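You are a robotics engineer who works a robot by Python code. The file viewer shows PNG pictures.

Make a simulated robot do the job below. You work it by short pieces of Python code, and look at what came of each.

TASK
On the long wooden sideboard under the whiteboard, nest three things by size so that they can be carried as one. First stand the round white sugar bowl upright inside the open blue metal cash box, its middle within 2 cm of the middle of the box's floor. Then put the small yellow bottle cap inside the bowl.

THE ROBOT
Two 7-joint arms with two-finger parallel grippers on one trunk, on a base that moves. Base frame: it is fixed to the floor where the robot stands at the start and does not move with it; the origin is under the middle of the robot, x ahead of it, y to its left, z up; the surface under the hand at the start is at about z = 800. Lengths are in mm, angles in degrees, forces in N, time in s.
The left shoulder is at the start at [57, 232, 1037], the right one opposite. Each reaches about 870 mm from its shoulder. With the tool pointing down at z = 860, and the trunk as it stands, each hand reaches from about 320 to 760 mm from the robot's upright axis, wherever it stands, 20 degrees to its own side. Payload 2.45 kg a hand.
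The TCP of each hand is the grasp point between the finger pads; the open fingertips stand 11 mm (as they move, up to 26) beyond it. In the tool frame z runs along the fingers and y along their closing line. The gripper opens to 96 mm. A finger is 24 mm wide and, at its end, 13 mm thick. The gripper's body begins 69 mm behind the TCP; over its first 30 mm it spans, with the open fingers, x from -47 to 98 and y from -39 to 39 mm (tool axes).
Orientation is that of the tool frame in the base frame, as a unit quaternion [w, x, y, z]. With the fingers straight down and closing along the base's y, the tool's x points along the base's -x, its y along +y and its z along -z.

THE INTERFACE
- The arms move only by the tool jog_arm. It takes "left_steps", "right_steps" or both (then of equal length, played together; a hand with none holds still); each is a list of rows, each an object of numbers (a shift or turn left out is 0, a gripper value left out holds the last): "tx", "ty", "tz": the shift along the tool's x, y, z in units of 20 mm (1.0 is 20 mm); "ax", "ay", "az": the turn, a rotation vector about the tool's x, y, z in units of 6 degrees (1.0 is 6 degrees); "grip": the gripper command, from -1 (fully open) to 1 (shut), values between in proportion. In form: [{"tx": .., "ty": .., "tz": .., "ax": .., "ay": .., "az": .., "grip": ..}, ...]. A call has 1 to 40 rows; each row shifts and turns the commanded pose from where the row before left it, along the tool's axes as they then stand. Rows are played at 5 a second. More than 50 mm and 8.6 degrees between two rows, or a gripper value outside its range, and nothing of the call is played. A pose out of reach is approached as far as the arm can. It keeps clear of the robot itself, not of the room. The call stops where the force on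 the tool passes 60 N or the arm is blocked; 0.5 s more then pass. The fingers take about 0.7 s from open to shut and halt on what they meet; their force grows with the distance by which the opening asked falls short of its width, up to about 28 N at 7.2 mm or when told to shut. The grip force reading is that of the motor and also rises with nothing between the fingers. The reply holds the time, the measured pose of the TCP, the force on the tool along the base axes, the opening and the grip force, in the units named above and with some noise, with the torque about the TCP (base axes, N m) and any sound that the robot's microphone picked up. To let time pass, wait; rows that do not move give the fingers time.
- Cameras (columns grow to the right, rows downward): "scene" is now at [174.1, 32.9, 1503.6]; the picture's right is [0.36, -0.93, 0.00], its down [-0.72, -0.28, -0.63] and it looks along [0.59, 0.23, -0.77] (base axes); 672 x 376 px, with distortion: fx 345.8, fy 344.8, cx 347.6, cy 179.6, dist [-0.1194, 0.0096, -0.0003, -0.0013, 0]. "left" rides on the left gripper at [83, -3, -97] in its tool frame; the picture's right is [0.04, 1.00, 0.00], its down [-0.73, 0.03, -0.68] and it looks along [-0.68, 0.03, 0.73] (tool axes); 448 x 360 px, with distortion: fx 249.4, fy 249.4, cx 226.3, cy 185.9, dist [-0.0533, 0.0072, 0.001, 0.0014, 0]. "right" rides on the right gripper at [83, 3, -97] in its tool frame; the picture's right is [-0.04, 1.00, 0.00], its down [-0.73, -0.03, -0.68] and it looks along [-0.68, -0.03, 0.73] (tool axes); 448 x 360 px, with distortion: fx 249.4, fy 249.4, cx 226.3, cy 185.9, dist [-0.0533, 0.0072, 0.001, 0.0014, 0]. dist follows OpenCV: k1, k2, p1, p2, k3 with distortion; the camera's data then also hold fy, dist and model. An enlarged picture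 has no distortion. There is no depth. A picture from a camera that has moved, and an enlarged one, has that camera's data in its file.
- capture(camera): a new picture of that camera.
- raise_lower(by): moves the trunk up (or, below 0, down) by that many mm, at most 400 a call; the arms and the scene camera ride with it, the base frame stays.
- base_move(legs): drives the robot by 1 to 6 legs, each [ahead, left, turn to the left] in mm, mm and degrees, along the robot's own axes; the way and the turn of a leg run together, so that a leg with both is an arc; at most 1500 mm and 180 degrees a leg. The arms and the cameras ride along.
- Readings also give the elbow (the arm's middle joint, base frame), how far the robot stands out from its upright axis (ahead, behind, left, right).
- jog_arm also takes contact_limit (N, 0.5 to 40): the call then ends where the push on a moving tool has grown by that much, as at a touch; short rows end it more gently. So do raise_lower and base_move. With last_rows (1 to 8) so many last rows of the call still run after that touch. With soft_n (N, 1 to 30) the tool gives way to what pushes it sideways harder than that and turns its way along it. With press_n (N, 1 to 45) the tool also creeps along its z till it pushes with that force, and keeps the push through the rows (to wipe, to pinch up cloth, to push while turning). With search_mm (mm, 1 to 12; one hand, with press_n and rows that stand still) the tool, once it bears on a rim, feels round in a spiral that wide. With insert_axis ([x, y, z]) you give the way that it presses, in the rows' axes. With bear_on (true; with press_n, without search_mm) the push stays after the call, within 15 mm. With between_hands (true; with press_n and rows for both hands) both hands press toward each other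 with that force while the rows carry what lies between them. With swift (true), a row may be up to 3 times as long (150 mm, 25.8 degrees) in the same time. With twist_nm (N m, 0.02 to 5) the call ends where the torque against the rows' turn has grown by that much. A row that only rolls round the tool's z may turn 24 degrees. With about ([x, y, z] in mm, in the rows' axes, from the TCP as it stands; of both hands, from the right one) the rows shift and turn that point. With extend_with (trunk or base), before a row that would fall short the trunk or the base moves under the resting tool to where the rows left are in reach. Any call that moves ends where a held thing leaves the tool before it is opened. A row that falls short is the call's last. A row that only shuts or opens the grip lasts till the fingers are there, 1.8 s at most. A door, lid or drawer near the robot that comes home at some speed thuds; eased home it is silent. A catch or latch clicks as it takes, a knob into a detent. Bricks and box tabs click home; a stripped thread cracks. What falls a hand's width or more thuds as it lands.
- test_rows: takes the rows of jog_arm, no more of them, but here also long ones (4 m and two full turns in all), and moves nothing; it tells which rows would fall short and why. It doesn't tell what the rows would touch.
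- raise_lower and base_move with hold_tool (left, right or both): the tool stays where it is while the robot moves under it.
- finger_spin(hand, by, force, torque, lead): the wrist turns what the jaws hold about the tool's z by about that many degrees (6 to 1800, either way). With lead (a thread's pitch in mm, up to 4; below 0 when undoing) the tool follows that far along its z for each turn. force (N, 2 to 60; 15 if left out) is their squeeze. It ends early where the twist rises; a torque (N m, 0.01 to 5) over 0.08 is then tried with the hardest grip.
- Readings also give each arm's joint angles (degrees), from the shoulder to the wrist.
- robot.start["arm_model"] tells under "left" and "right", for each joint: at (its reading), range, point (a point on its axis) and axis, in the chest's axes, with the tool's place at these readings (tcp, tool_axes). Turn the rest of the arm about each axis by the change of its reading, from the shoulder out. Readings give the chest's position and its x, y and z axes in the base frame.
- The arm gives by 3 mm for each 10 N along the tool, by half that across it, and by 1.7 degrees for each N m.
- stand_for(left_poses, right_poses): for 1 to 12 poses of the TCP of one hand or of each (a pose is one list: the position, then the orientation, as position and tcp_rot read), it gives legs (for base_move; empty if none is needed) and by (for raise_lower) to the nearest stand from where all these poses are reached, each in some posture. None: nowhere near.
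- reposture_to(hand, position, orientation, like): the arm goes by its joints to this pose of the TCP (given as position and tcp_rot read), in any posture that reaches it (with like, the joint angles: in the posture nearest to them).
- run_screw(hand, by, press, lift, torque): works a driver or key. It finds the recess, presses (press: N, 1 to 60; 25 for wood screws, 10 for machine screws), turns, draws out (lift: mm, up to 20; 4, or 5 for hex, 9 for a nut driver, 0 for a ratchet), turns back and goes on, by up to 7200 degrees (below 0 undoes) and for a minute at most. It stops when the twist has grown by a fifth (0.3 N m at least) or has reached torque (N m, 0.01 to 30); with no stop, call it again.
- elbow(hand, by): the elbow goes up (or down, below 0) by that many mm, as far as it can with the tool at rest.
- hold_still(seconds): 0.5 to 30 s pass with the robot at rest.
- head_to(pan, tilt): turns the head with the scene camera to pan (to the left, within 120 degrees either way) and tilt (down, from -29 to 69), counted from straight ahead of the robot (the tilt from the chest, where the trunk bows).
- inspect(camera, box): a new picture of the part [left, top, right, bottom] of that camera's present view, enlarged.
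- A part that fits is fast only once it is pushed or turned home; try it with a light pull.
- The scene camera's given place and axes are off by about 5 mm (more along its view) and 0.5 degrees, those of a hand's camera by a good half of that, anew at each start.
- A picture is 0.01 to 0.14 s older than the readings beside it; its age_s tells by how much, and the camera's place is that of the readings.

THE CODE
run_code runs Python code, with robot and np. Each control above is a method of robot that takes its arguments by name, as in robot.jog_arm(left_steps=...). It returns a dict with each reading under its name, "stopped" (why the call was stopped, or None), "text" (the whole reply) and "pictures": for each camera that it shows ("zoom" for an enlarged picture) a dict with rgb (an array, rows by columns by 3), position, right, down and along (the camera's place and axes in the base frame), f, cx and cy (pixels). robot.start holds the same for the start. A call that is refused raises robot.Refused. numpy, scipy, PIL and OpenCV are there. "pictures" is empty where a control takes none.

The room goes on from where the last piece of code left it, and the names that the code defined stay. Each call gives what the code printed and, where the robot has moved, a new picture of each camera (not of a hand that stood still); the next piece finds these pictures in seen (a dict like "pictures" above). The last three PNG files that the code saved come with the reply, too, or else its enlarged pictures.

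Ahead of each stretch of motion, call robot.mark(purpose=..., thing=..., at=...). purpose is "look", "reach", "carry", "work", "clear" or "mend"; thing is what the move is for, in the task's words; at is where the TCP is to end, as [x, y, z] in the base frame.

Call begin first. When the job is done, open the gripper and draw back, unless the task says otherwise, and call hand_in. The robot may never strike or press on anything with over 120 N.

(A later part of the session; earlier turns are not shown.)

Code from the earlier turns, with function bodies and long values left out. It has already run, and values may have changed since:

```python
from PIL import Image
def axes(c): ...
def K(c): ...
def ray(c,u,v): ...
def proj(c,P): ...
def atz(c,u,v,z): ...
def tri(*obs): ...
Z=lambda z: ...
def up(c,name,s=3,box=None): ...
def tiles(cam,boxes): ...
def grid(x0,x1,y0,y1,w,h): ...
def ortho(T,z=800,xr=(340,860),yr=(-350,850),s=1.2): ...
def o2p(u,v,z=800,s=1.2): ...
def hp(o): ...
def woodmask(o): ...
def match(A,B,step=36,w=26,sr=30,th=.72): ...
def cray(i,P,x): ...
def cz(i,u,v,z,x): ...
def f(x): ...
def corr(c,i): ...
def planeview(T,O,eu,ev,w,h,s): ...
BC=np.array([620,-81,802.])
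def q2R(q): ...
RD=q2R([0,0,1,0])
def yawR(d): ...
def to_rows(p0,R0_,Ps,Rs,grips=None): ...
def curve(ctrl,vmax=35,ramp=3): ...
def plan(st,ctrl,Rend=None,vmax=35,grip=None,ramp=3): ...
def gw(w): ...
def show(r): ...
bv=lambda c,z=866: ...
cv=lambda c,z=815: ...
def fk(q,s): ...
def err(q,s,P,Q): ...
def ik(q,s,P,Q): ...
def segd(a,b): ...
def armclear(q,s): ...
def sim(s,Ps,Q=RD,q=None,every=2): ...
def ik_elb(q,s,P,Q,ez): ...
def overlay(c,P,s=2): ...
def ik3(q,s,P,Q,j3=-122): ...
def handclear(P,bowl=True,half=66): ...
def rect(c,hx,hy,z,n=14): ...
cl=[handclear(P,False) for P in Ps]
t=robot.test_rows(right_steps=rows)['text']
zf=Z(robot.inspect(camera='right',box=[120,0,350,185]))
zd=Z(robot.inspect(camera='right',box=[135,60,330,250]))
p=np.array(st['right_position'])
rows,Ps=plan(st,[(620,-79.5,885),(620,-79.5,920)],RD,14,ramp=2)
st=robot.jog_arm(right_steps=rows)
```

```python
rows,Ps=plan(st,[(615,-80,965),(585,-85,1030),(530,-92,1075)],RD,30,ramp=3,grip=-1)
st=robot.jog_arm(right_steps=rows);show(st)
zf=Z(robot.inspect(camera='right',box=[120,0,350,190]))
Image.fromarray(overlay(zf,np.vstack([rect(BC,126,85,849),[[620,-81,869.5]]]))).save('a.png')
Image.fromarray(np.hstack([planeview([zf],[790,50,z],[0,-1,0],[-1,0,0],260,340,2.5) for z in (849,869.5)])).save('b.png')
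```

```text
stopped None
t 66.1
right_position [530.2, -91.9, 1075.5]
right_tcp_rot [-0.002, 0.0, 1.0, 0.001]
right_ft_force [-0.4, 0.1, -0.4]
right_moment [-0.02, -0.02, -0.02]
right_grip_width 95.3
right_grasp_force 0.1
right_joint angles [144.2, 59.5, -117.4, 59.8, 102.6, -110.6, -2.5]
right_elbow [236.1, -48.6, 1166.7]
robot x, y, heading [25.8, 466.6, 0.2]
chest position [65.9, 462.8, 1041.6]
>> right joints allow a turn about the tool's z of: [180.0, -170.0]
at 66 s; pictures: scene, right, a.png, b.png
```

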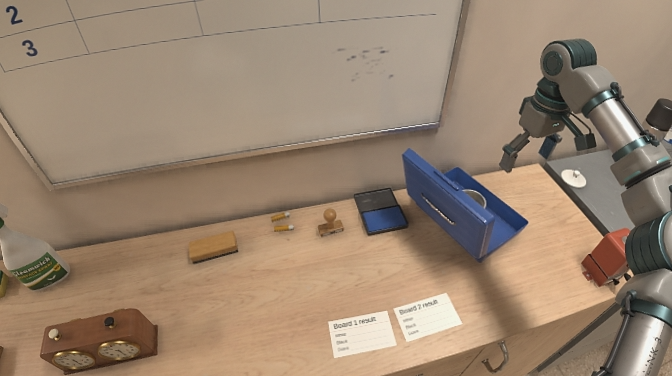

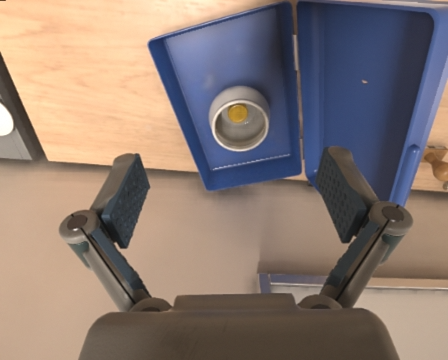

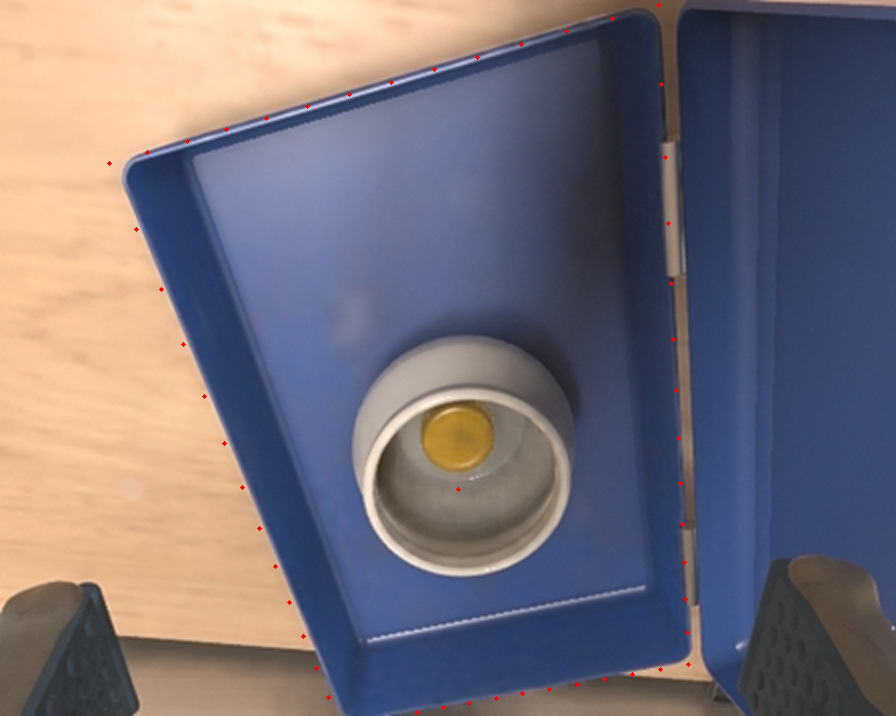

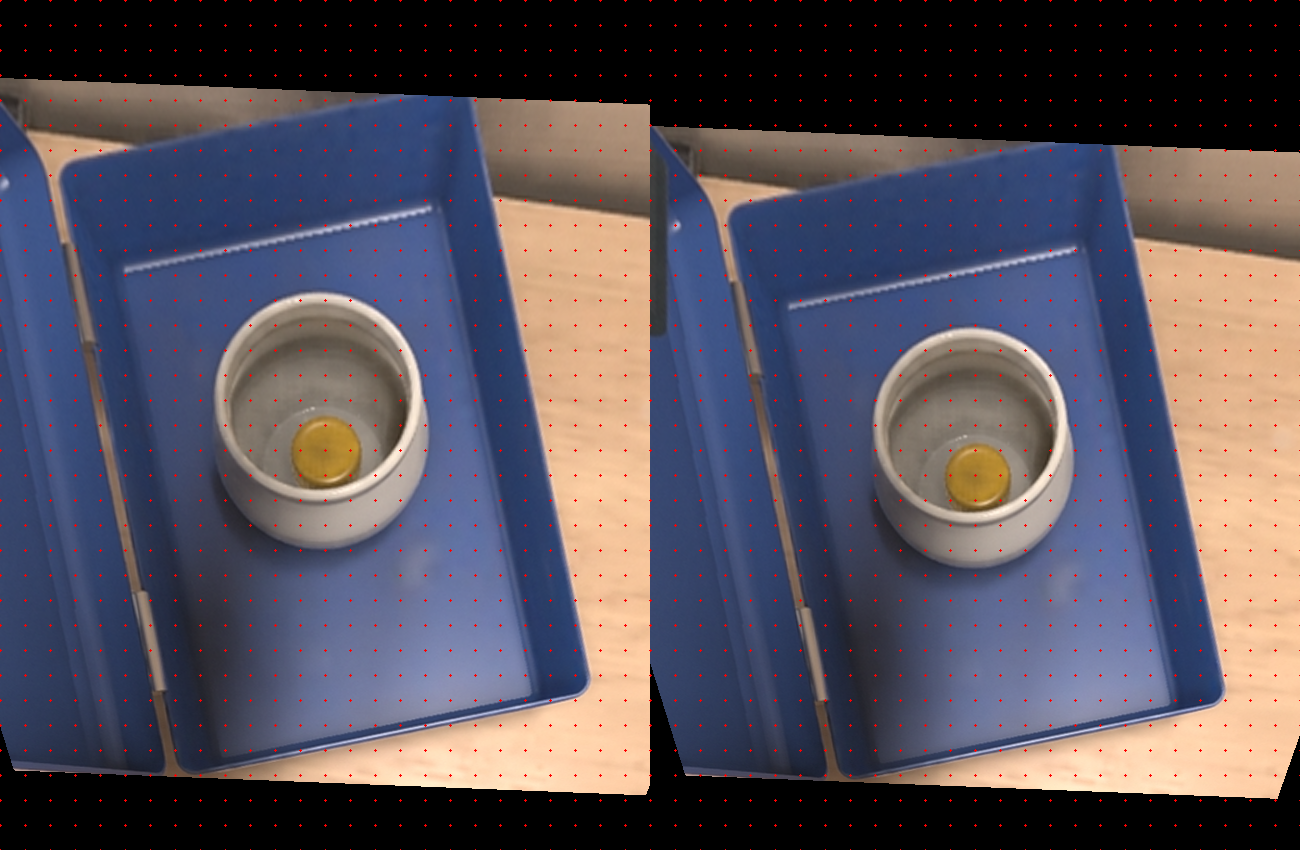

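Request:
hand_in()

```text
Handed in.
```

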